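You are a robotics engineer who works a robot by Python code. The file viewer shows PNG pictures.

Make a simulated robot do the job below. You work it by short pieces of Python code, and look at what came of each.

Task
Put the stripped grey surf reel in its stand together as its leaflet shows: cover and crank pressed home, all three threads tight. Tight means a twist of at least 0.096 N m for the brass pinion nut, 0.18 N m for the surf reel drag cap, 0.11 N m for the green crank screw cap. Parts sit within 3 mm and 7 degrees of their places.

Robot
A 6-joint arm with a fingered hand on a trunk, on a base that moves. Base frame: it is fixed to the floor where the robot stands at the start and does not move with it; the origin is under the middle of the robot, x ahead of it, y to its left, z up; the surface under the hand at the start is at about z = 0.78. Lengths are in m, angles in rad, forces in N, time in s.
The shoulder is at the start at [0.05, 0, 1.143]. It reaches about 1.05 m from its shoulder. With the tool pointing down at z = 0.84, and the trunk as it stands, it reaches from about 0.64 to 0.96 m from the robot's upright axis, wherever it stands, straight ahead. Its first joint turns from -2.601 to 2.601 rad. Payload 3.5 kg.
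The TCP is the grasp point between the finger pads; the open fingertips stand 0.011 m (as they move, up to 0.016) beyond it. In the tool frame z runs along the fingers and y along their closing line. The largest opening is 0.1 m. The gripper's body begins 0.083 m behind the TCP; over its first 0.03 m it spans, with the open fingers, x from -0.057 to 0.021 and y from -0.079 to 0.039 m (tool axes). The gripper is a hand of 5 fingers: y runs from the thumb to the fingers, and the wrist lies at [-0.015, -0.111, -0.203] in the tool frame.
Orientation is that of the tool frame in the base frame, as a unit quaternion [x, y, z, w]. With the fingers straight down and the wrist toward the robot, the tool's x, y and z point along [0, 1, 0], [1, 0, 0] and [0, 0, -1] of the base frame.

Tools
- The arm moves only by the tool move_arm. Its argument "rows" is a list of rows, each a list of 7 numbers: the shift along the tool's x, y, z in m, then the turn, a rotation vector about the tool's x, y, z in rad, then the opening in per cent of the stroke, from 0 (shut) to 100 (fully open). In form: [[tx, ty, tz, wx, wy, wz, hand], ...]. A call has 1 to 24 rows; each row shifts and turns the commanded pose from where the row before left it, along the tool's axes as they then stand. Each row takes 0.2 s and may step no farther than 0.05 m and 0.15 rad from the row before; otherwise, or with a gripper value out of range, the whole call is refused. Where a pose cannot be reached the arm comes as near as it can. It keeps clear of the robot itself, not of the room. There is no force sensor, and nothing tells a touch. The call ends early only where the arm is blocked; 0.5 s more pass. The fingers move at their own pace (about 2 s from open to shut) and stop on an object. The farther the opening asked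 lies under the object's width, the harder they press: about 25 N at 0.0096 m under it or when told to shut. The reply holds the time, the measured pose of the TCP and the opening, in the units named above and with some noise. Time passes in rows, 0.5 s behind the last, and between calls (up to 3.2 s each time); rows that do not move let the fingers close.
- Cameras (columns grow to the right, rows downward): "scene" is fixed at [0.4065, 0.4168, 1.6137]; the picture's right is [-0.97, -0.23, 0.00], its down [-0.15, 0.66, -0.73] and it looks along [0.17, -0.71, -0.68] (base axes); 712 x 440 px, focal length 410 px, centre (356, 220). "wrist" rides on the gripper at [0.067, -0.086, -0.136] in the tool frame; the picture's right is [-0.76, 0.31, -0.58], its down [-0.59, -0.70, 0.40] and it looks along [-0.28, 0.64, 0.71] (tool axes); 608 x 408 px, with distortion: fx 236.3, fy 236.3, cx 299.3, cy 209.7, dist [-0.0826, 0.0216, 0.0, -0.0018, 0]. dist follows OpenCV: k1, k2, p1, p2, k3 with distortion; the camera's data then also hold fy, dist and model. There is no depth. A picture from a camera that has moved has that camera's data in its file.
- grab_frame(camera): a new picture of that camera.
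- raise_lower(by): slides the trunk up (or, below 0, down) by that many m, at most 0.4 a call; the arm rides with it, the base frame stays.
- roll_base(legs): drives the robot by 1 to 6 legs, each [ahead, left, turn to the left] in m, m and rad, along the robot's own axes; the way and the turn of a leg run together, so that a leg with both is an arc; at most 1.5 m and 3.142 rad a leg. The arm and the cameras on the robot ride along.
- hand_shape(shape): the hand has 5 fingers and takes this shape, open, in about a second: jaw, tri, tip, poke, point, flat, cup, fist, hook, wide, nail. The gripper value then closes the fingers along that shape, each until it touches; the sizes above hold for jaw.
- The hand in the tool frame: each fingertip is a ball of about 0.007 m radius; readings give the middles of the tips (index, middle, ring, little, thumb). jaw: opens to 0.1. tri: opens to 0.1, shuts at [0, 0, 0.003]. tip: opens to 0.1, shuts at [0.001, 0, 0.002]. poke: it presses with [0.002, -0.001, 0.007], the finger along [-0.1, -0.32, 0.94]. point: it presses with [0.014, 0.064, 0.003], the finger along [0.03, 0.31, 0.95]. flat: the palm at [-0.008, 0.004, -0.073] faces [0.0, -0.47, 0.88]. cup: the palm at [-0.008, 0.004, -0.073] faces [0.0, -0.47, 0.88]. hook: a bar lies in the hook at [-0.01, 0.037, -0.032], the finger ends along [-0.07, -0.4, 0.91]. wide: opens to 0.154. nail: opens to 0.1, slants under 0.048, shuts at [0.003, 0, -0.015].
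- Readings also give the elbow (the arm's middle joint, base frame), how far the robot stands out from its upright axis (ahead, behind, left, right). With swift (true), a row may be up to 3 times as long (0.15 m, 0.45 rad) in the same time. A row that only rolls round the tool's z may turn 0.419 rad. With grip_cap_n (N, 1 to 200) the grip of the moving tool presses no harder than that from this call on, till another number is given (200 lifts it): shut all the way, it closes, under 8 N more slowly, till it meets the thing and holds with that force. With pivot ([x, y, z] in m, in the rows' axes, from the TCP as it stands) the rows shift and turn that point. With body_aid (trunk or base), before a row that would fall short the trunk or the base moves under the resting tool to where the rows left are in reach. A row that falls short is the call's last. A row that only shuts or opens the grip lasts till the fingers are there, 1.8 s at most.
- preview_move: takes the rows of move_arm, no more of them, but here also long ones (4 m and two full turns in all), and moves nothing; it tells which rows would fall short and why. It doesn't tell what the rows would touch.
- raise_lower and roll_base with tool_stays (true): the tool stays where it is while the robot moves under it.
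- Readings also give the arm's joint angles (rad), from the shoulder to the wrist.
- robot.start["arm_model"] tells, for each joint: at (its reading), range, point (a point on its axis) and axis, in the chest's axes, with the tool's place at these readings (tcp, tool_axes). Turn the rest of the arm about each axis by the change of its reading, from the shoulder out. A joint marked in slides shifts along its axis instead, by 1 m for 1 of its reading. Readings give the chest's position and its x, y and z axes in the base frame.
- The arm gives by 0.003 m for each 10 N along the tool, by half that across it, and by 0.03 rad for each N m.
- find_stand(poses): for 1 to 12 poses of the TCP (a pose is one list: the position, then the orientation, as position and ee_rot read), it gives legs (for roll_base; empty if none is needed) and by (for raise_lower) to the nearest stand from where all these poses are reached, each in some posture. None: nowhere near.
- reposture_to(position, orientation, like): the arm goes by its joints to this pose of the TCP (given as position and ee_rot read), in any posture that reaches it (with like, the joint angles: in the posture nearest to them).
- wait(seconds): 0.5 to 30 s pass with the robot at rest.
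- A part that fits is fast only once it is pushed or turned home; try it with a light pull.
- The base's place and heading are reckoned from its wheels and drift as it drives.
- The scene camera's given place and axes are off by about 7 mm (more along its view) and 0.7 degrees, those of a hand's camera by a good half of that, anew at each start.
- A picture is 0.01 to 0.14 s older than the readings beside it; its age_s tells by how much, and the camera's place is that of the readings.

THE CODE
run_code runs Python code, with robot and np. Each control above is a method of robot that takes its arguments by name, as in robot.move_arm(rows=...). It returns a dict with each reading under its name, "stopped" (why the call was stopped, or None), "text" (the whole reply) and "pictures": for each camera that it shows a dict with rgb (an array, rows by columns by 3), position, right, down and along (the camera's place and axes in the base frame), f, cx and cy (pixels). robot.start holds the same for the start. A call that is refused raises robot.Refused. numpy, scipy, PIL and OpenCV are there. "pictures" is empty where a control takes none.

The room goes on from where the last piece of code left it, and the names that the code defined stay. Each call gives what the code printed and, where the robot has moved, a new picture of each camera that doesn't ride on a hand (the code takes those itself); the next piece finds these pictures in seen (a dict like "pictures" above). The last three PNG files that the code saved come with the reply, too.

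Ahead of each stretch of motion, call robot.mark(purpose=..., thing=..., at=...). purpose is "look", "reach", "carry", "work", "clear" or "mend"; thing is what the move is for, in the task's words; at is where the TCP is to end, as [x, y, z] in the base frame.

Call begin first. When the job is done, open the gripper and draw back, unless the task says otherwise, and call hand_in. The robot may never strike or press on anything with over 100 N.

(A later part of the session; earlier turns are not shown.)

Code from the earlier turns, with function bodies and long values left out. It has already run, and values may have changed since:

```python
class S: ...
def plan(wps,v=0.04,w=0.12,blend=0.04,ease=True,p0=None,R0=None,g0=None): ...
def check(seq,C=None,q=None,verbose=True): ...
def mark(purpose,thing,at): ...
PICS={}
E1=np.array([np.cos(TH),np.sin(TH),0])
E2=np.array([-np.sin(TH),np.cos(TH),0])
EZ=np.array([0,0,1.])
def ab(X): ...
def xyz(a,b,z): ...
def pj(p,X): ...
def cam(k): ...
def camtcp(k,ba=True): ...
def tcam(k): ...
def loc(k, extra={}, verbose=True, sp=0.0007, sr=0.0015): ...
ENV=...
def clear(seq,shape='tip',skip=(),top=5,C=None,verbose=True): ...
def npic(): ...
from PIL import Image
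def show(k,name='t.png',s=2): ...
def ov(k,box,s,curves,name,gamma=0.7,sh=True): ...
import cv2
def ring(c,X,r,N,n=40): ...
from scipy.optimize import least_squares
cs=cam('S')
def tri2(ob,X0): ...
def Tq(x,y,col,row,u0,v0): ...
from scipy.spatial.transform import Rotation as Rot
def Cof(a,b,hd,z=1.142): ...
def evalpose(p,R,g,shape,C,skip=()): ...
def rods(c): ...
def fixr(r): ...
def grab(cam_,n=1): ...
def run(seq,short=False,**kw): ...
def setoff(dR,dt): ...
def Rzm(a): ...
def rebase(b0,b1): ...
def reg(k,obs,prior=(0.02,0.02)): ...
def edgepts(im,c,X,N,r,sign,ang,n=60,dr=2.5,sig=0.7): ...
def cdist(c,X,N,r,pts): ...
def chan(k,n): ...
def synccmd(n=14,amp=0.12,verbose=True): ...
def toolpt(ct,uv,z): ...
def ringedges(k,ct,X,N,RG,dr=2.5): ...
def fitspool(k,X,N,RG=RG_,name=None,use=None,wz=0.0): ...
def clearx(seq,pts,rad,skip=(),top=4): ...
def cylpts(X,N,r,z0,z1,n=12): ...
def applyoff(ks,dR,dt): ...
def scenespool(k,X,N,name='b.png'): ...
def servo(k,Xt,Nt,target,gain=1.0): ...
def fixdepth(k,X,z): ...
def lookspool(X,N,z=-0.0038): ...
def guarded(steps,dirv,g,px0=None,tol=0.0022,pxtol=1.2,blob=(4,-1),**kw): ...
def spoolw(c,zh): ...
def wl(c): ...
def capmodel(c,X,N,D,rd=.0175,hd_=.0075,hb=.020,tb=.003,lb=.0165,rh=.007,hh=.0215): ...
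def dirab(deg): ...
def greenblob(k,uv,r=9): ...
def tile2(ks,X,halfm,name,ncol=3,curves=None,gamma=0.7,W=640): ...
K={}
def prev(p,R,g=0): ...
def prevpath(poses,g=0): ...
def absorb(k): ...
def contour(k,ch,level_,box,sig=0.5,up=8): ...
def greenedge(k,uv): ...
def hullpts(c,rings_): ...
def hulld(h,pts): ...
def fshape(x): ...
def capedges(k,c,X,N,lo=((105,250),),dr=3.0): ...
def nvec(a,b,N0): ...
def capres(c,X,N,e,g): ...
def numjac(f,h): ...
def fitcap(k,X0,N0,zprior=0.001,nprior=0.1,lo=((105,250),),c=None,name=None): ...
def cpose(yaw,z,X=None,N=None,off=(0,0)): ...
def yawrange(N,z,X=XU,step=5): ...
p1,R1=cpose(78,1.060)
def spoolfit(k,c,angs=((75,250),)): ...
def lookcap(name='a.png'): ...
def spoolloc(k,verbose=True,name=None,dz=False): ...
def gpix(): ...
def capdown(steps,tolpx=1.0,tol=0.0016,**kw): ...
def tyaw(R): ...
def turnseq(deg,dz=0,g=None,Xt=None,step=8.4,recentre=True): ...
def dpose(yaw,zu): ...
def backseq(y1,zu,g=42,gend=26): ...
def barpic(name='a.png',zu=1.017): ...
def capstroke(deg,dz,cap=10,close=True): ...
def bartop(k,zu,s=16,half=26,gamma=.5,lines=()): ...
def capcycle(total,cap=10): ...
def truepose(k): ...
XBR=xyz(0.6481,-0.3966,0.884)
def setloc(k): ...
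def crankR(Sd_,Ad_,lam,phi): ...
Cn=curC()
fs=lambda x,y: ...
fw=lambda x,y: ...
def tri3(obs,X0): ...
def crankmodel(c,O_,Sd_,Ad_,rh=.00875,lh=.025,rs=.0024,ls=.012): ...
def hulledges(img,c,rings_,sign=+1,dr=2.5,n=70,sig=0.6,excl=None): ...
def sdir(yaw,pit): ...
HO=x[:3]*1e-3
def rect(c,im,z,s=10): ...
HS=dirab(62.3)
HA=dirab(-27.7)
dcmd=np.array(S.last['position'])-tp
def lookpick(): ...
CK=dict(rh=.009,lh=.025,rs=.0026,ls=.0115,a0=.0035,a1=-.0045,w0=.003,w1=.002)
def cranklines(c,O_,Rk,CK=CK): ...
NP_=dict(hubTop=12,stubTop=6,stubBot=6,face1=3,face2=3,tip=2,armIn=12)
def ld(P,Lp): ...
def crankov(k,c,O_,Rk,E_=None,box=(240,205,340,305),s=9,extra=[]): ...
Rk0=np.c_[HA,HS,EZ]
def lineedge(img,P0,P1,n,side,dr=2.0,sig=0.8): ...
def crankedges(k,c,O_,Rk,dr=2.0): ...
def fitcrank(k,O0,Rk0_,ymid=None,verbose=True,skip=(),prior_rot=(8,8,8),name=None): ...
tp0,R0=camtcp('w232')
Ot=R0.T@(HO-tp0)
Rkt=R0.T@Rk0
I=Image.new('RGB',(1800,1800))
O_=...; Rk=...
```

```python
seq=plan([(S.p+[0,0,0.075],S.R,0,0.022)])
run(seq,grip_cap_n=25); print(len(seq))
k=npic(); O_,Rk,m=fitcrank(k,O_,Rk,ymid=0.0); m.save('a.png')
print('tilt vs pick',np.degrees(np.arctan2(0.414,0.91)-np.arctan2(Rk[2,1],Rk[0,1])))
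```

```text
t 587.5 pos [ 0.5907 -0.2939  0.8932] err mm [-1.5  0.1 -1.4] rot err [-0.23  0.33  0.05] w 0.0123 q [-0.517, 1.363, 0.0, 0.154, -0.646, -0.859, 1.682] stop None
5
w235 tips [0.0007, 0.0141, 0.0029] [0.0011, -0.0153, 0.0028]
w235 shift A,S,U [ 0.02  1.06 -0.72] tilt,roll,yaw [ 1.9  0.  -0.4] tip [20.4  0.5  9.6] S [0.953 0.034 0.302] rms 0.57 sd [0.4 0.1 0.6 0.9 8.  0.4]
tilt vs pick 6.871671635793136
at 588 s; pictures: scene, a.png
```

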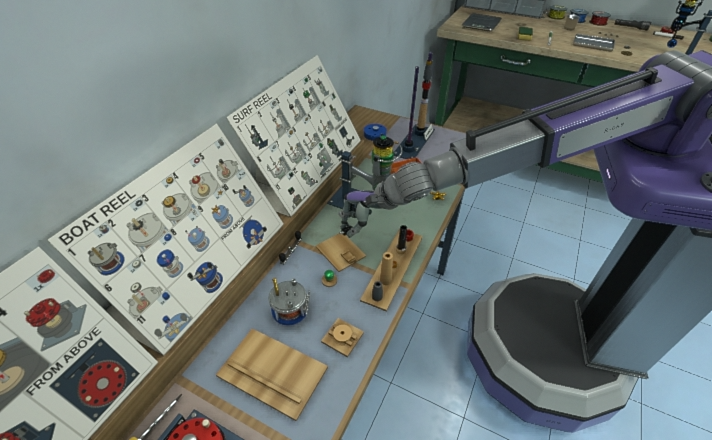

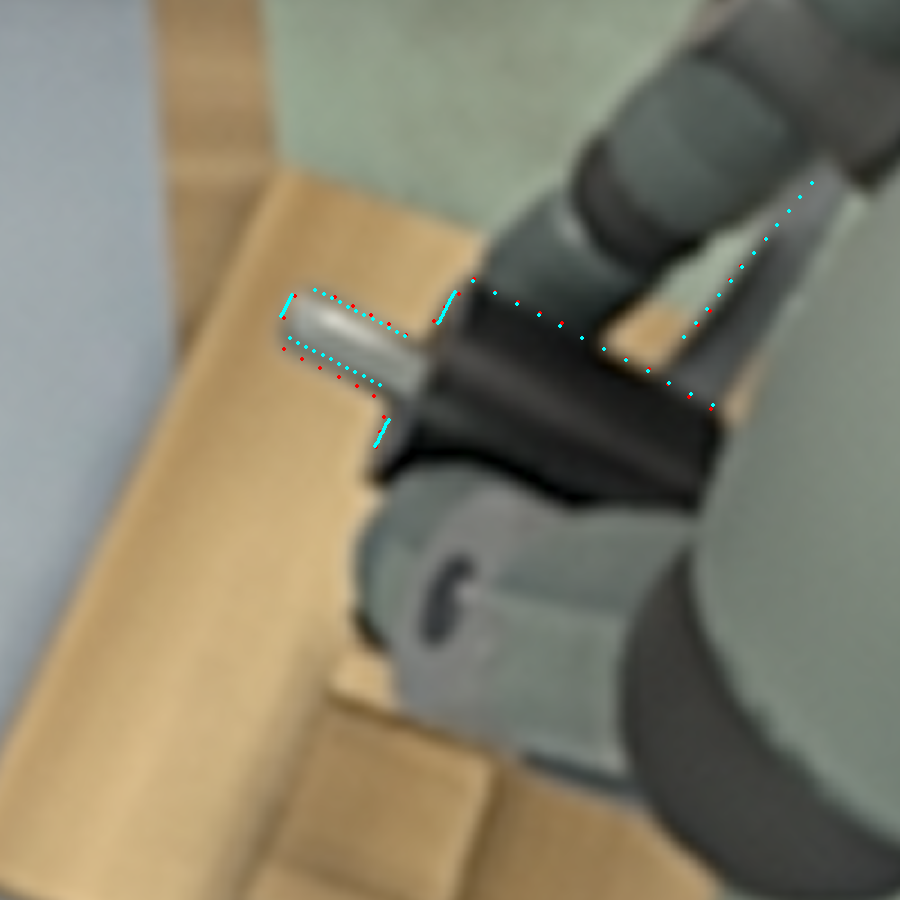

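```python
def cranklines(c,O_,Rk,CK=CK):
    A_,S_,U_=Rk.T; L={}
    def sil(X0,X1,r0,r1,sg):
        D=(X1-X0)/np.linalg.norm(X1-X0); out=[]
        for X,r in ((X0,r0),(X1,r1)):
            v=X-c['position']; e=np.cross(v,D); e/=np.linalg.norm(e); out.append(X+sg*r*e)
        return pj(c,np.array(out))
    sg=np.sign(np.cross(O_-c['position'],S_)@A_)
    L['hubTop']=sil(O_+.001*S_,O_+(CK['lh']-.002)*S_,CK['rh'],CK['rh'],sg)
    L['stubTop']=sil(O_+(CK['lh']+.004)*S_,O_+(CK['lh']+CK['ls']-.0015)*S_,CK['rs'],CK['rs'],sg)
    L['stubBot']=sil(O_+(CK['lh']+.004)*S_,O_+(CK['lh']+CK['ls']-.0015)*S_,CK['rs'],CK['rs'],-sg)
    X=O_+CK['lh']*S_; v=X-c['position']; e=np.cross(v,S_); e*=sg/np.linalg.norm(e); n=np.cross(S_,e); n*=np.sign(n@v)
    far=1 if v@S_<0 else -1
    rim=lambda a,f:X+a*e+f*np.sqrt(CK['rh']**2-a*a)*n
    L['face1']=pj(c,np.array([rim(.0072,far),rim(.0045,far)])); L['face2']=pj(c,np.array([rim(-.0045,far),rim(-.007,far)]))
    X=O_+(CK['lh']+CK['ls'])*S_+far*CK['rs']*.8*n; L['tip']=pj(c,np.array([X+.001*e,X-.001*e]))
    ax=lambda t:O_+(.009+.056*t)*A_+(CK['a0']+(CK['a1']-CK['a0'])*t)*S_; w=lambda t:CK['w0']+(CK['w1']-CK['w0'])*t
    s2=np.sign(np.cross(v,A_)@S_)
    L['armIn']=sil(ax(.12),ax(.5),w(.12),w(.5),s2)
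    return L
CK['rs']=.0025
I=Image.new('RGB',(1920,1600))
res={}
for i,k in enumerate(['w232','w233','w234','w235']):
    O1,R1,m=fitcrank(k,Ot if i<2 else O1,Rkt if i<2 else R1,ymid=None if i==0 else 0.0); res[k]=(O1,R1)
    print('   tilt vs pick %.1f'%np.degrees(np.arctan2(0.414,0.91)-np.arctan2(R1[2,1],R1[0,1])))
    ct=tcam(k); I.paste(ov(k,(265,220,325,270),16,[ring(ct,O1+.025*R1[:,1],.009,R1[:,1],30),ring(ct,O1,.009,R1[:,1],30),ring(ct,O1+.037*R1[:,1],.0025,R1[:,1],12)],None,gamma=.5),(960*(i%2),800*(i//2)))
I.save('a.png')
k='w235'; loc(k,sp=.002,sr=.003); tp,Rt=camtcp(k); O_,Rk=res[k]
sc=grab('scene',8); PICS['s'+k]=sc
Kc=Rk0.T@(K['knob']-[0,0,.0005]-HO); print(Kc)
def cw(c,O,Rw): return [np.vstack([ring(c,O,.009,Rw[:,1],20),ring(c,O+.025*Rw[:,1],.009,Rw[:,1],20)]),ring(c,O+.037*Rw[:,1],.0025,Rw[:,1],8),pj(c,O+np.array([[.009+.056*t,.0033-.0145*t,0] for t in np.linspace(0,1,10)])@Rw.T),ring(c,O+Rw@Kc,.015,O+Rw@Kc-c['position'],24)]
I1=ov(sc,(315,190,375,250),15,cw(cs,tp+Rt@O_,Rt@Rk),None,gamma=.7); I2=ov(sc,(315,190,375,250),15,[],None,gamma=.7)
I=Image.new('RGB',(1800,900)); I.paste(I1,(0,0)); I.paste(I2,(900,0)); I.save('b.png')
```

```text
w232 shift A,S,U [ 0.07 -0.5  -0.25] tilt,roll,yaw [0.8 5.6 0.5] tip [18.6 -0.2 11. ] S [ 0.916 -0.007  0.402] rms 0.28 sd [0.3 0.1 0.5 0.8 7.4 0.6]
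   tilt vs pick 0.7
w233 shift A,S,U [ 0.19 -0.28  0.42] tilt,roll,yaw [ 1.8  6.2 -2. ] tip [19.2  0.8 10.2] S [0.92  0.037 0.389] rms 0.18 sd [0.3 0.1 0.5 1.  6.8 0.7]
   tilt vs pick 1.5
w234 shift A,S,U [-0.02 -0.07 -0.55] tilt,roll,yaw [ 1.4 -7.7  0.3] tip [19.1  0.7 10.2] S [0.93  0.032 0.366] rms 0.32 sd [0.3 0.1 0.4 0.9 3.5 0.4]
   tilt vs pick 3.0
w235 shift A,S,U [-1.05  0.55  0.92] tilt,roll,yaw [  7.2 -10.1   1.3] tip [20.8 -1.2  7.2] S [ 0.968 -0.005  0.25 ] rms 0.36 sd [1.  0.2 1.6 2.1 6.7 0.8]
   tilt vs pick 10.0
loc w235 45 rms 0.08 [-1.4   0.19 -0.59] [-0.04 -0.14 -0.06] {}
[ 0.0644 -0.0359 -0.0004]
at 588 s; pictures: a.png, b.png
```

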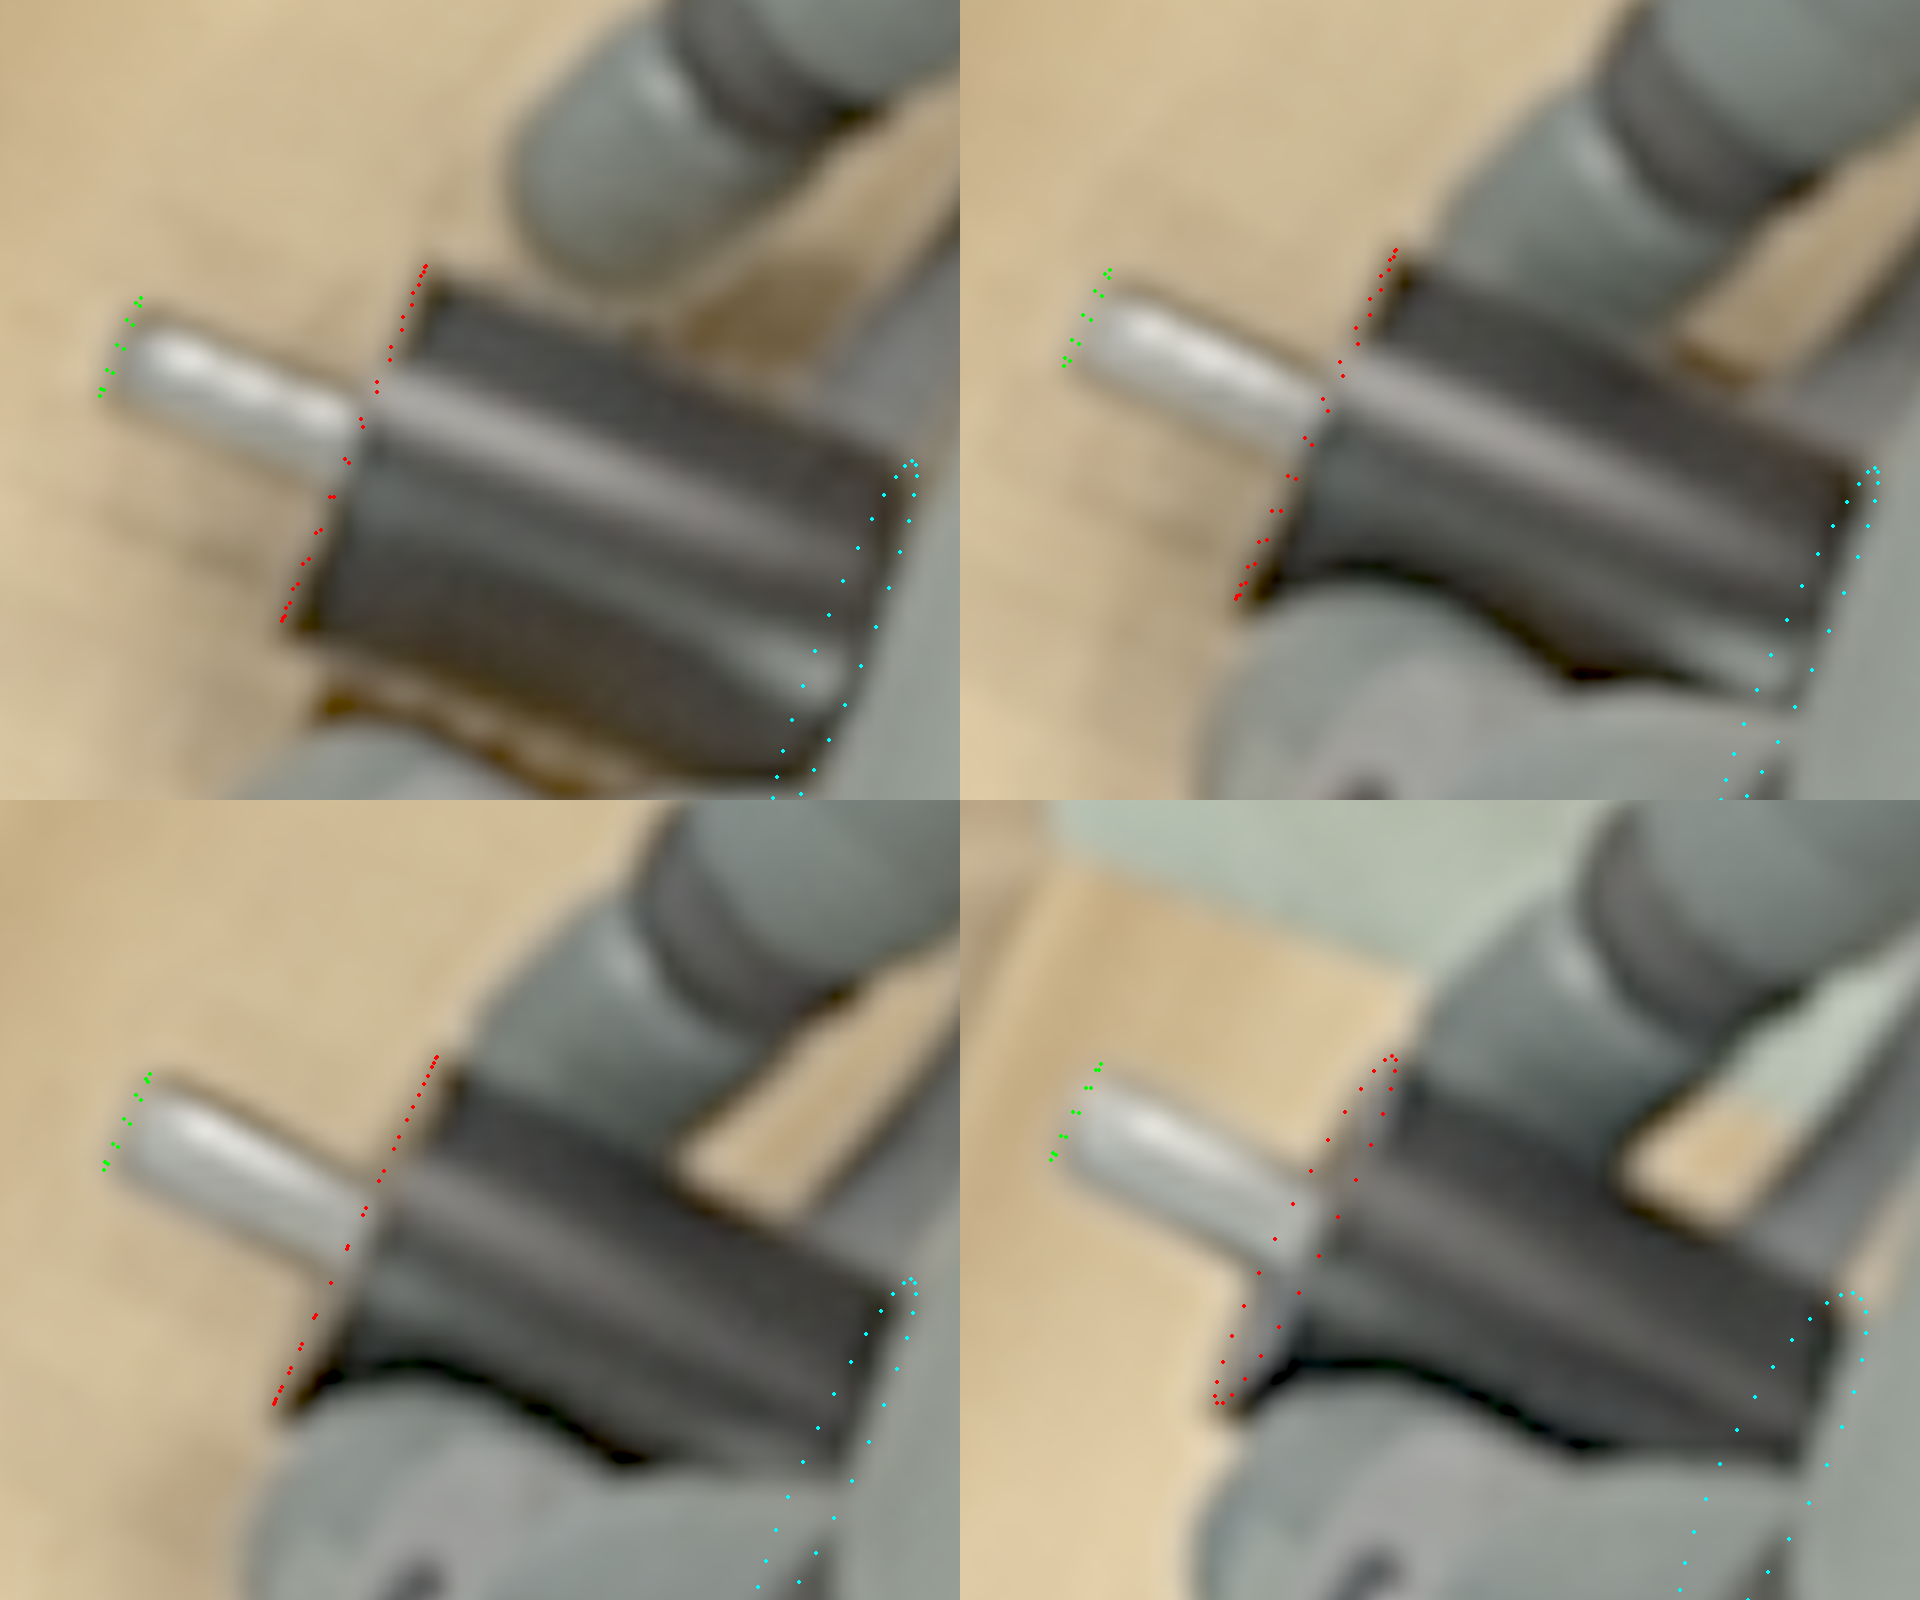

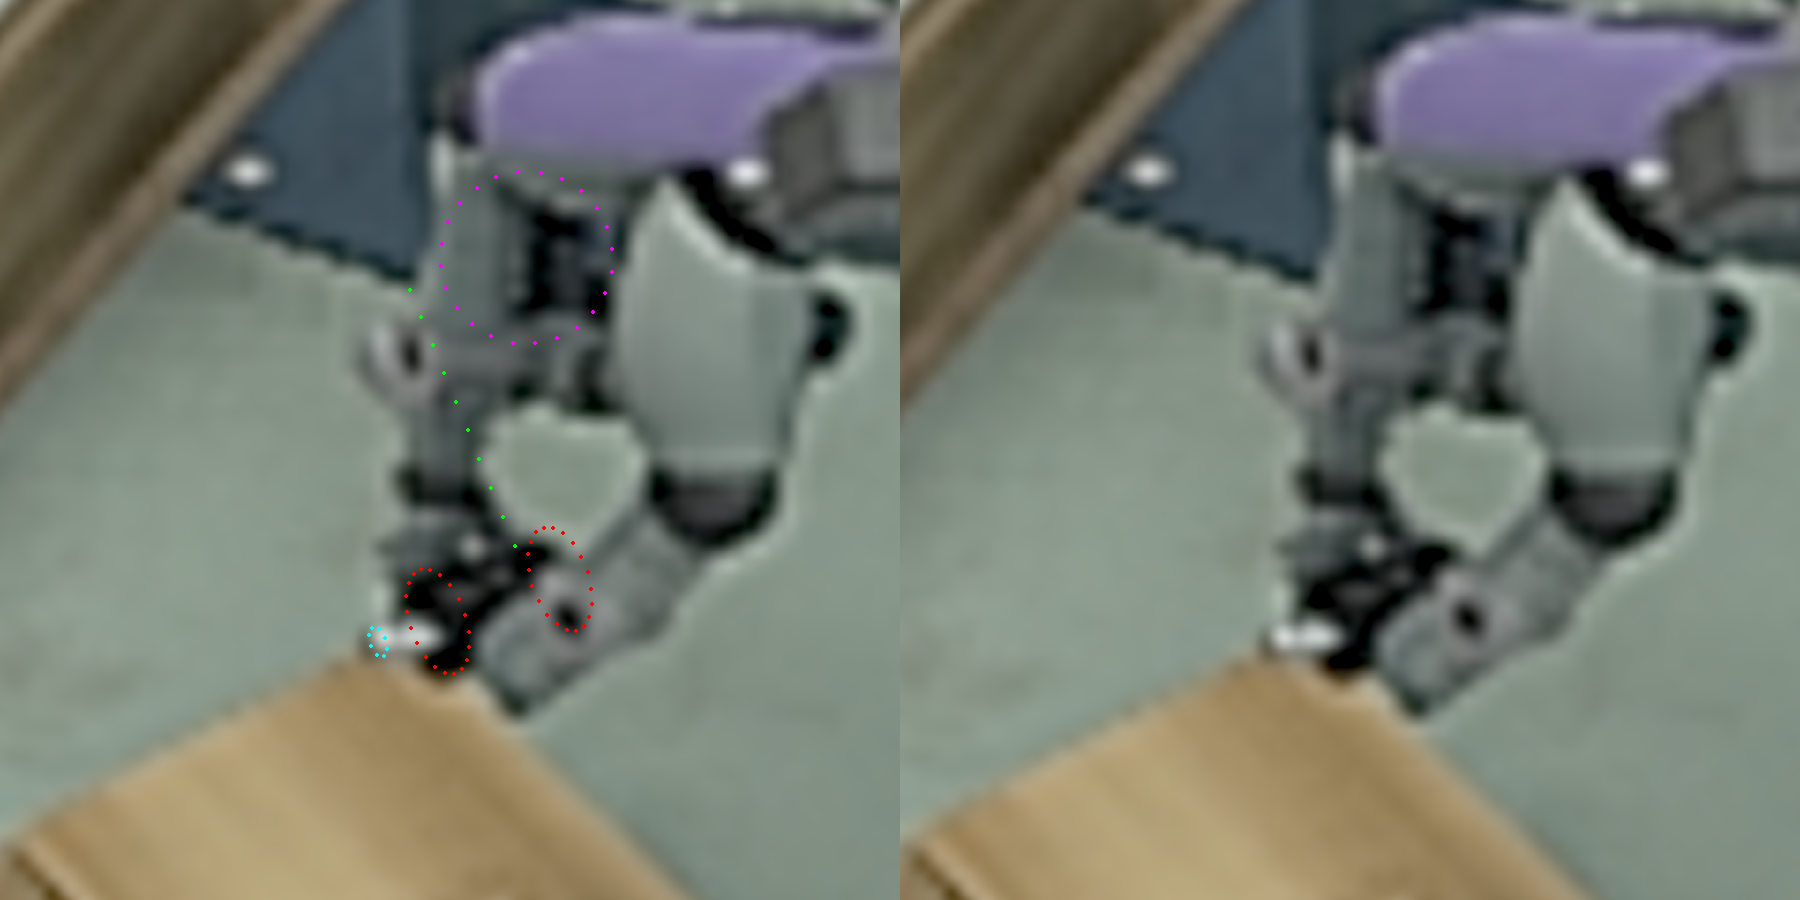

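```python
SPL=np.arctan2(.0145,.056)
def armgrip(O,Rw,Aa,phi=0,lam=0):
    A_,S_,U_=Rw.T; d=A_*np.cos(SPL)-S_*np.sin(SPL); n=A_*np.sin(SPL)+S_*np.cos(SPL)
    ph,la=np.radians(phi),np.radians(lam); z0=-U_*np.cos(ph)+d*np.sin(ph); z=z0*np.cos(la)+n*np.sin(la); y=n*np.cos(la)-z0*np.sin(la)
    R=np.c_[np.cross(y,z),y,z]; P=O+Aa*A_+(.0033-(Aa-.009)*np.tan(SPL))*S_; return P-R@np.array([0,-.0005,.003]),R
def crankW(roll):
    r=np.radians(roll); A_=E1*np.cos(r)-EZ*np.sin(r); return np.c_[A_,E2,np.cross(A_,E2)]
print('pick')
for dy in (0,-10,-20):
  Rw=Rzm(np.radians(dy))@Rk0
  for Aa in (.030,.037,.044):
    p,R=armgrip(HO,Rw,Aa); q,e,cl=evalpose(p,R,22,'tri',Cn,skip=('table',)); print(dy,Aa,'ik %.4f'%e,np.round(q,2),cl)
print('insert')
for Aa in (.030,.037,.044):
    for roll in (-15,0,15,30,45):
        p,R=armgrip(XBR-.027*E2,crankW(roll),Aa); q,e,cl=evalpose(p,R,6,'tri',Cn); print(Aa,roll,'ik %.4f'%e,np.round(q,2),cl)
ov('w235',(215,225,335,345),9,[ring(cam('w235'),HO,.009,HS,16),pj(cam('w235'),np.array([K['knob']*[1,1,0]+[0,0,.786]]))],'a.png',gamma=.9)
f2=tile2(['w230','w231','w221','w196','w215','w125'],HO+.035*HA,0.04,'b.png',gamma=.9)
```

```text
pick
0 0.03 ik 0.0000 [-0.31  1.28  0.    0.19  0.28 -0.67 -0.45] [('bail', 15, 'wrist'), ('armL', 20, 'wrist'), ('spool', 32, 'wrist')]
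0 0.037 ik 0.0000 [-0.3   1.28  0.    0.2   0.29 -0.67 -0.47] [('bail', 9, 'wrist'), ('armL', 13, 'wrist'), ('spool', 26, 'wrist')]
0 0.044 ik 0.0000 [-0.29  1.28  0.    0.2   0.3  -0.67 -0.48] [('bail', 2, 'wrist'), ('armL', 5, 'wrist'), ('spool', 19, 'wrist')]
-10 0.03 ik 0.0000 [-0.34  1.27  0.    0.18  0.09 -0.63 -0.14] [('bail', 31, 'wrist'), ('armL', 38, 'wrist'), ('spool', 49, 'wrist')]
-10 0.037 ik 0.0000 [-0.33  1.27  0.    0.18  0.1  -0.63 -0.16] [('bail', 24, 'wrist'), ('armL', 31, 'wrist'), ('spool', 41, 'wrist')]
-10 0.044 ik 0.0000 [-0.32  1.27  0.    0.19  0.11 -0.63 -0.18] [('bail', 17, 'wrist'), ('armL', 23, 'wrist'), ('spool', 34, 'wrist')]
-20 0.03 ik 0.0000 [-0.37  1.27  0.    0.18 -0.12 -0.63  0.19] [('bail', 49, 'wrist'), ('cork', 52, 'camera'), ('armL', 57, 'wrist')]
-20 0.037 ik 0.0000 [-0.36  1.27  0.    0.18 -0.11 -0.62  0.17] [('bail', 42, 'wrist'), ('armL', 50, 'wrist'), ('cork', 55, 'camera')]
-20 0.044 ik 0.0000 [-0.35  1.27  0.    0.18 -0.1  -0.62  0.15] [('bail', 35, 'wrist'), ('armL', 44, 'wrist'), ('spool', 53, 'wrist')]
insert
0.03 -15 ik 0.0000 [ 0.12  1.37  0.    0.1   0.71 -0.98 -1.58] [('armR', -15, 'palm'), ('spool', -8, 'index'), ('disc', -2, 'index')]
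0.03 0 ik 0.0000 [ 0.13  1.39  0.    0.15  0.65 -1.21 -1.4 ] [('spool', -2, 'index'), ('armR', -1, 'palm'), ('disc', 4, 'index')]
0.03 15 ik 0.0000 [ 0.14  1.39  0.    0.2   0.64 -1.43 -1.25] [('boss', 7, 'index'), ('body', 10, 'index'), ('post', 12, 'curled')]
0.03 30 ik 0.0000 [ 0.15  1.37  0.    0.26  0.65 -1.63 -1.11] [('post', 5, 'curled'), ('boss', 7, 'index'), ('body', 14, 'index')]
0.03 45 ik 0.0000 [ 0.15  1.33  0.    0.3   0.69 -1.81 -0.98] [('post', -2, 'palm'), ('boss', 7, 'index'), ('stem', 14, 'index')]
0.037 -15 ik 0.0000 [ 0.13  1.37  0.    0.1   0.71 -0.99 -1.58] [('armR', -16, 'palm'), ('spool', -8, 'index'), ('bail', -1, 'palm')]
0.037 0 ik 0.0000 [ 0.14  1.39  0.    0.16  0.65 -1.22 -1.4 ] [('spool', 5, 'index'), ('armR', 6, 'palm'), ('disc', 10, 'index')]
0.037 15 ik 0.0000 [ 0.14  1.39  0.    0.21  0.63 -1.43 -1.25] [('boss', 12, 'index'), ('post', 12, 'curled'), ('body', 14, 'index')]
0.037 30 ik 0.0000 [ 0.15  1.36  0.    0.26  0.65 -1.63 -1.12] [('post', 6, 'palm'), ('boss', 12, 'index'), ('body', 18, 'index')]
0.037 45 ik 0.0000 [ 0.15  1.33  0.    0.31  0.69 -1.81 -0.98] [('post', -5, 'index'), ('boss', 12, 'index'), ('stem', 13, 'index')]
0.044 -15 ik 0.0000 [ 0.13  1.38  0.    0.11  0.71 -1.   -1.58] [('armR', -9, 'palm'), ('spool', -4, 'index'), ('bail', 1, 'palm')]
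0.044 0 ik 0.0000 [ 0.14  1.39  0.    0.16  0.65 -1.22 -1.4 ] [('spool', 11, 'index'), ('armR', 13, 'palm'), ('disc', 16, 'index')]
0.044 15 ik 0.0000 [ 0.15  1.38  0.    0.22  0.63 -1.43 -1.25] [('post', 13, 'curled'), ('boss', 19, 'index'), ('body', 20, 'index')]
0.044 30 ik 0.0000 [ 0.15  1.36  0.    0.27  0.65 -1.63 -1.12] [('post', 4, 'index'), ('boss', 19, 'index'), ('stem', 21, 'index')]
0.044 45 ik 0.0000 [ 0.16  1.32  0.    0.31  0.69 -1.81 -0.99] [('post', -3, 'index'), ('stem', 13, 'index'), ('boss', 19, 'index')]
at 588 s; pictures: a.png, b.png
```

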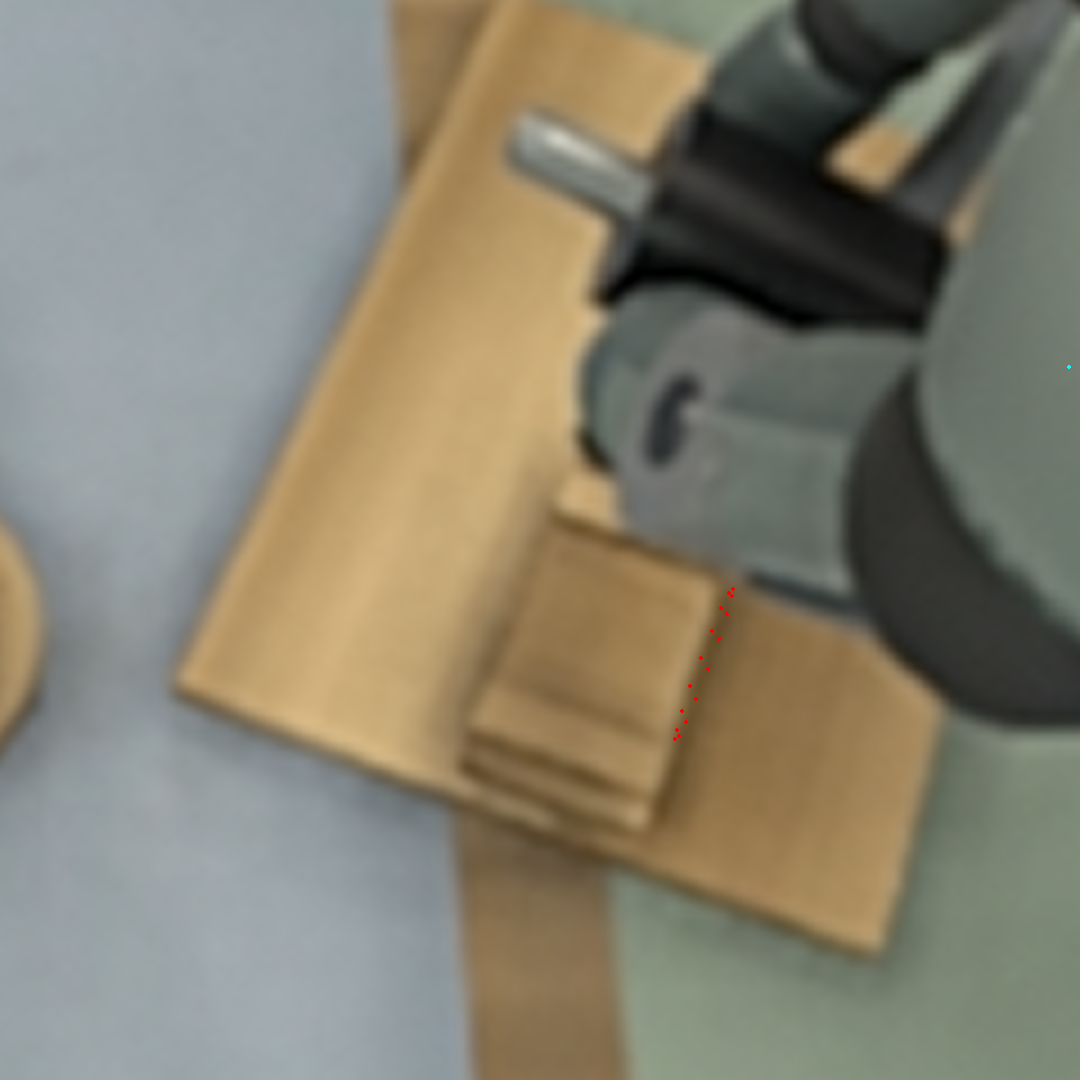

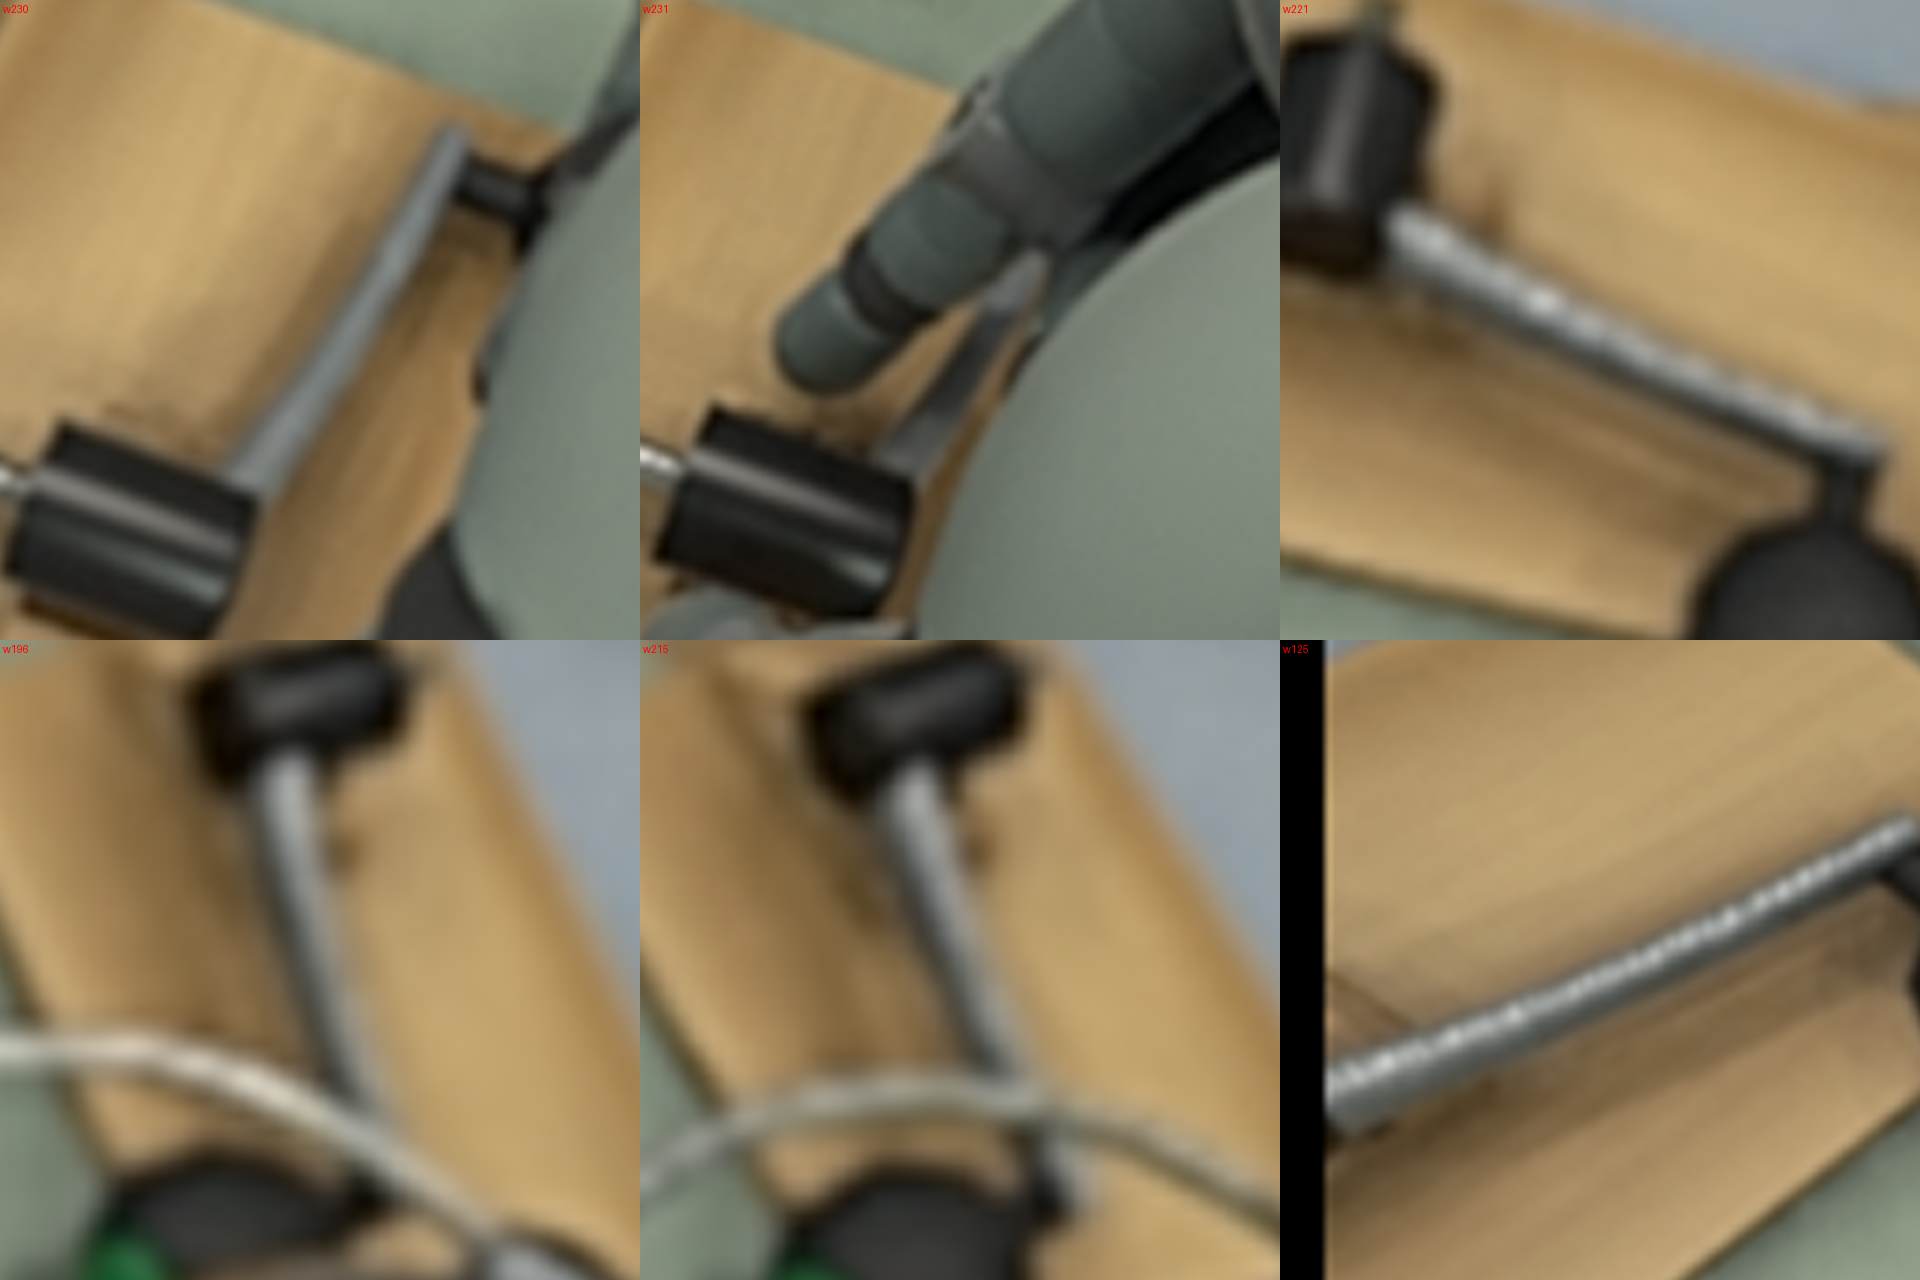

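```python
XBR=xyz(0.6486,-0.3966,0.884)
PH=np.array([0,-0.0003,0.0026])   # hub axis point (s=16) in the tool
def crank_in_tool(beta):
    "crank axes in the tool for a relative lean beta (deg)"
    b=np.radians(beta); S_=np.array([np.cos(b),0,np.sin(b)]); A_=np.array([0,1.,0]); return np.c_[A_,S_,np.cross(A_,S_)]
def heldpts(beta):
    Rk=crank_in_tool(beta); O=PH-0.016*Rk[:,1]
    L=[(0,.004,.009),(0,.012,.009),(0,.02,.009),(0,.031,.0025),(0,.036,.0025),(.02,0,.005),(.035,-.003,.005),(.05,-.007,.004),(.066,-.011,.004),(.064,-.036,.016)]
    return np.array([O+a*Rk[:,0]+s*Rk[:,1] for a,s,r in L]),np.array([l[2] for l in L])
Rarr=crankR(E2,E1,36,-3); beta_arr=-3
tipT=PH+0.021*crank_in_tool(beta_arr)[:,1]
tipW=XBR+[0,0,-0.0175]-0.010*E2
parr=tipW-Rarr@tipT+dcmd*[1,1,0.5]
Rm=crankR(dirab(80),dirab(-10),28,-3)
wps=[(xyz(0.646,-0.20,1.04),crankR(dirab(70),dirab(-20),25,-2),0,0.047),(xyz(0.648,-0.30,1.085),Rm,0,0.047),(xyz(0.648,-0.44,1.075),crankR(dirab(88),dirab(-2),32,-3),0,0.047),(xyz(0.648,-0.465,0.97),Rarr,0,0.047),(parr,Rarr,0,0.04)]
seq=plan(wps,blend=0.045)
check(seq); clear(seq,'tip')
for i,s in enumerate(seq): 
    pass
bs=np.linspace(11.5,-3,len(seq)); res={}
for (p,R,g),b in zip(seq,bs):
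    for db in (-8,0,6):
        P_,r_=heldpts(b+db); W=p+P_@R.T; A=np.c_[W@E1,W@E2,W[:,2]]
        for n,f in ENV.items(): res[n]=min(res.get(n,1),np.min(f(A)-r_))
print(sorted([(round(v*1e3),n) for n,v in res.items()])[:6]); print(len(seq),prevpath([(s[0],s[1]) for s in seq]))
for s in seq: print(np.round(ab(s[0]),3),end=' ')
```

```text
n 15 max ik err 0.0 qmin [-0.5   1.21  0.    0.02 -0.6  -0.96 -0.19] qmax [ 0.21  1.68  0.    0.14  0.78 -0.63  1.62] max dq 0.21
  clear: boss 17(thumb@14), body 27(index@14), cap 34(index@7), armR 35(index@12), bail 40(thumb@9)
[(6, 'boss'), (16, 'body'), (18, 'cap'), (18, 'table'), (19, 'spool'), (21, 'armR')]
15 (True, 'every row is in reach')
[ 0.646 -0.151  0.918] [ 0.646 -0.168  0.96 ] [ 0.646 -0.185  1.002] [ 0.646 -0.211  1.039] [ 0.647 -0.25   1.062] [ 0.648 -0.293  1.078] [ 0.648 -0.338  1.082] [ 0.648 -0.383  1.079] [ 0.648 -0.427  1.068] [ 0.648 -0.45   1.031] [ 0.648 -0.459  0.986] [ 0.648 -0.455  0.946] [ 0.649 -0.442  0.909] [ 0.649 -0.429  0.873] [ 0.649 -0.423  0.856]
at 588 s; pictures: scene
```

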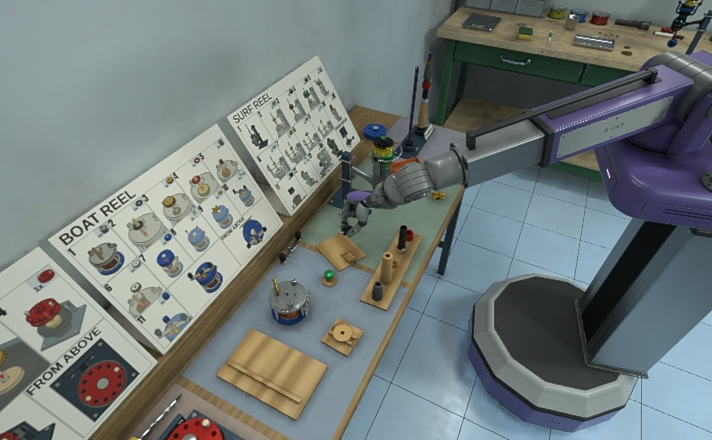

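```python
parr=parr-0.002*E2+[0,0,0.001]
wps[-1]=(parr,Rarr,0,0.04)
seq=plan(wps,blend=0.045); print(len(seq))
mark('carry','crank',XBR-0.012*E2)
run(seq)
k=npic(); loc(k,sp=.002,sr=.003); c=cam(k); tp,Rt=camtcp(k); ct=tcam(k)
def bossm(c,X=None): 
    X=XBR if X is None else X
    return [np.vstack([ring(c,X,.0105,E2,30),ring(c,X,.0033,E2,12),ring(c,X+.013*E2,.0105,E2,16)])]
Rk=crank_in_tool(-3); O_=PH-0.016*Rk[:,1]
I1=ov(k,(225,190,345,310),7.5,bossm(c)+cw(ct,O_,Rk),None,gamma=.7); I2=ov(k,(225,190,345,310),7.5,[],None,gamma=.7)
I=Image.new('RGB',(1800,900)); I.paste(I1,(0,0)); I.paste(I2,(900,0)); I.save('a.png'); show(k,'b.png',2)
```

```text
15
t 591.6 pos [ 0.5296 -0.569   0.8584] err mm [2.3 0.6 1.2] rot err [ 0.13  0.11 -0.06] w 0.0197 q [0.143, 1.218, 0.0, 0.056, 0.773, -0.637, -0.175] stop None
w236 tips [0.001, 0.0154, 0.0034] [0.0005, -0.0133, 0.0016]
loc w236 22 rms 0.13 [-2.07 -1.31  0.74] [ 0.   -0.01 -0.1 ] {}
at 592 s; pictures: scene, a.png, b.png
```

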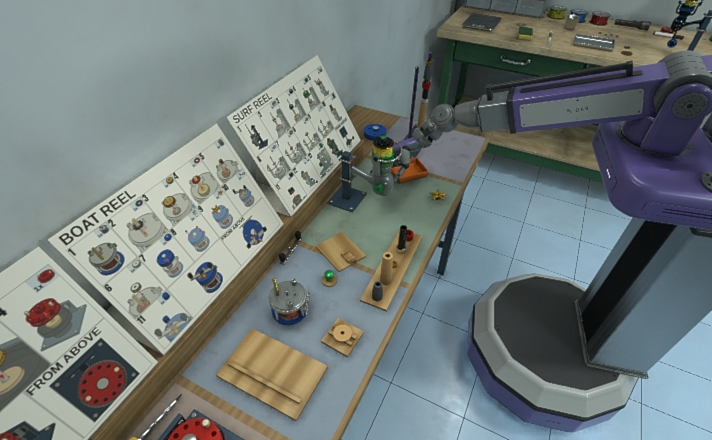

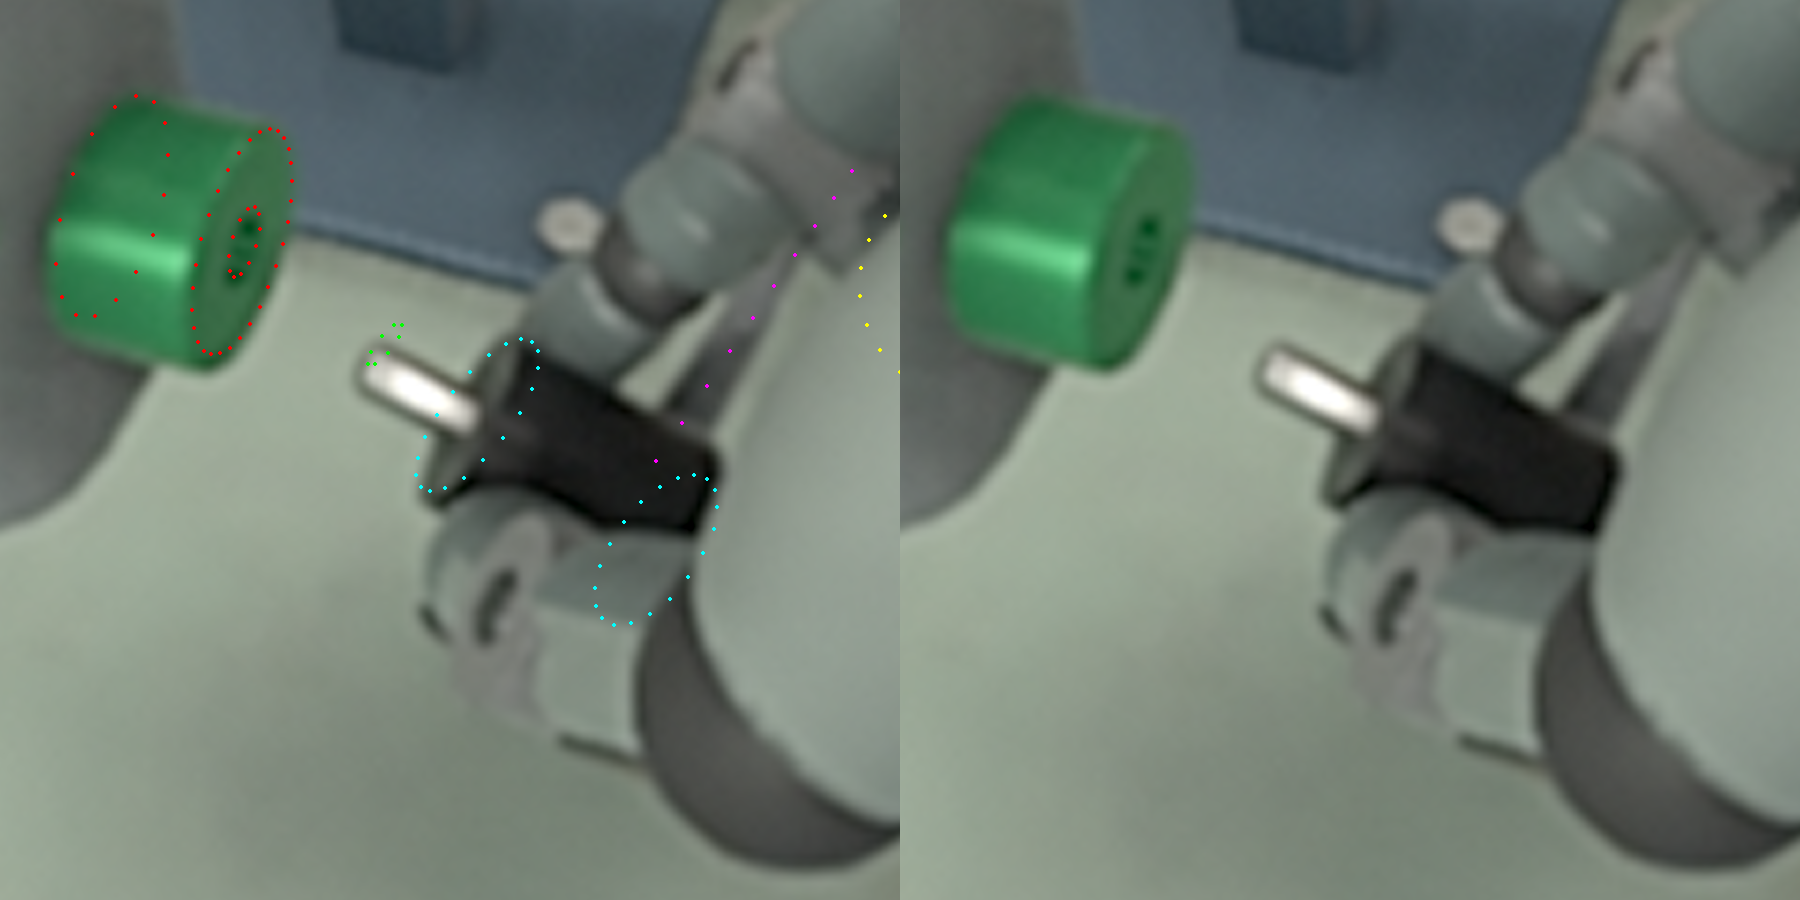

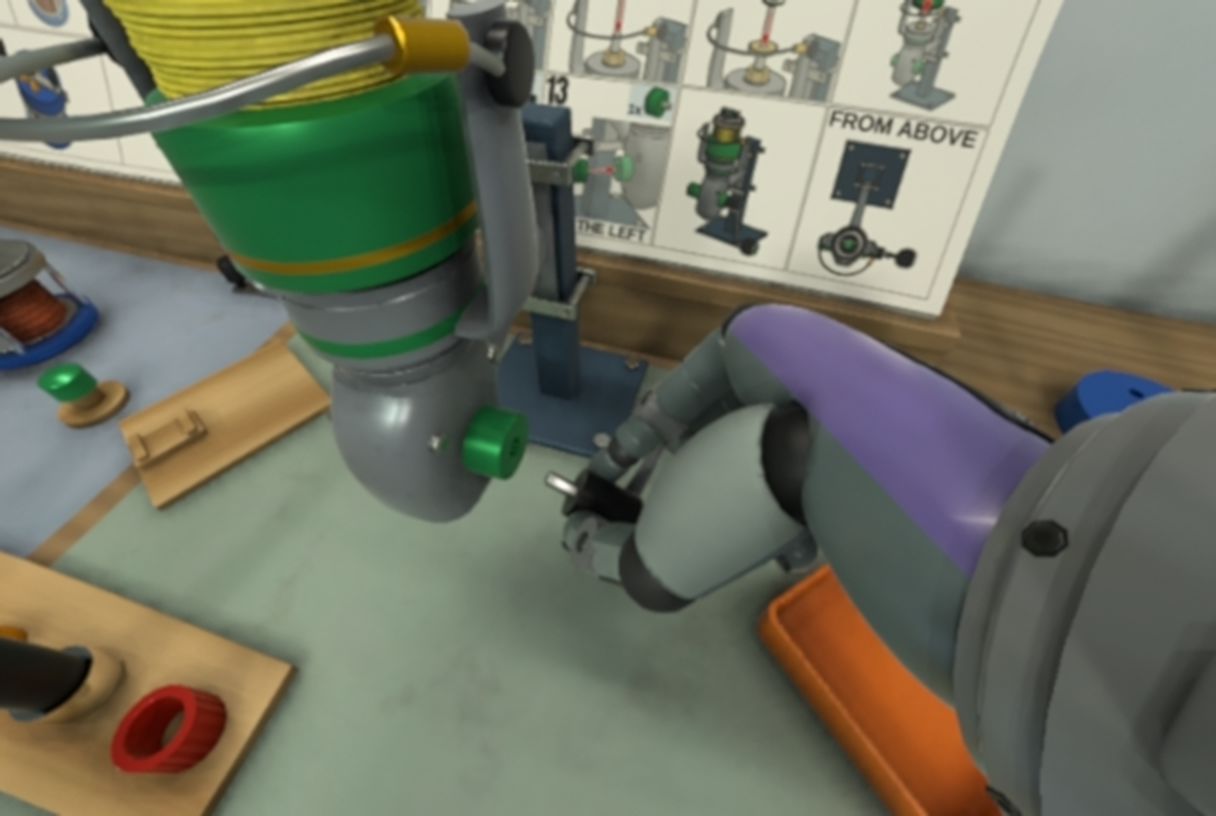

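```python
def crankedges(k,c,O_,Rk,dr=2.0):
    im=np.clip(PICS[k]['rgb'],0,255).astype(np.float32); L=cranklines(c,O_,Rk); E_={}
    for n,Lp in L.items(): E_[n]=lineedge(im.mean(2) if n[:3] in('hub','fac','arm') else np.dstack([im[...,0]-im[...,2],im[...,1]-im[...,0]]),Lp[0],Lp[1],NP_[n],1,dr)
    return E_
def relbeta(Rk): return np.degrees(np.arctan2(Rk[2,1],Rk[0,1]))
k='w236'; ct=tcam(k)
Rk=crank_in_tool(6); O_=PH-0.016*Rk[:,1]
for sk in [(),('stubTop','stubBot','tip')]:
    O1,R1,m=fitcrank(k,O_,Rk,ymid=0.0,skip=sk); print('beta %.1f'%relbeta(R1),'P',np.round((O1+.016*R1[:,1])*1e3,1))
    if not sk: O_,Rk,m0=O1,R1,m
def hubov(k,O1,R1,box=(262,222,326,272),s=15,extra=[]):
    ct=tcam(k); return ov(k,box,s,[ring(ct,O1+.025*R1[:,1],.009,R1[:,1],30),ring(ct,O1,.009,R1[:,1],30),np.vstack([ring(ct,O1+.037*R1[:,1],.0025,R1[:,1],12),ring(ct,O1+.025*R1[:,1],.0025,R1[:,1],12)])]+extra,None,gamma=.55)
I=Image.new('RGB',(1920,1650)); I.paste(hubov(k,O_,Rk),(0,0)); I.paste(hubov(k,O1,R1),(960,0)); I.paste(m0,(0,750)); I.paste(ov(k,(226,198,272,244),19,[],None,gamma=.6),(960,750)); I.save('a.png')
```

```text
w236 shift A,S,U [0.52 0.1  0.93] tilt,roll,yaw [  3.4 -12.3   4.9] tip [21.1 -1.7  2.8] S [ 0.994 -0.091  0.055] rms 0.36 sd [0.4 0.2 0.6 1.3 2.5 0.6]
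beta 3.1 P [0.2 0.2 1.7]
w236 shift A,S,U [-0.02  0.09  0.25] tilt,roll,yaw [ 0.7  1.5 -0.5] tip [21.2 -1.6  2.3] S [ 0.996 -0.084  0.041] rms 0.29 sd [0.2 0.3 0.5 3.5 5.7 1.5]
beta 2.4 P [0.3 0.1 1.5]
at 592 s; pictures: a.png
```

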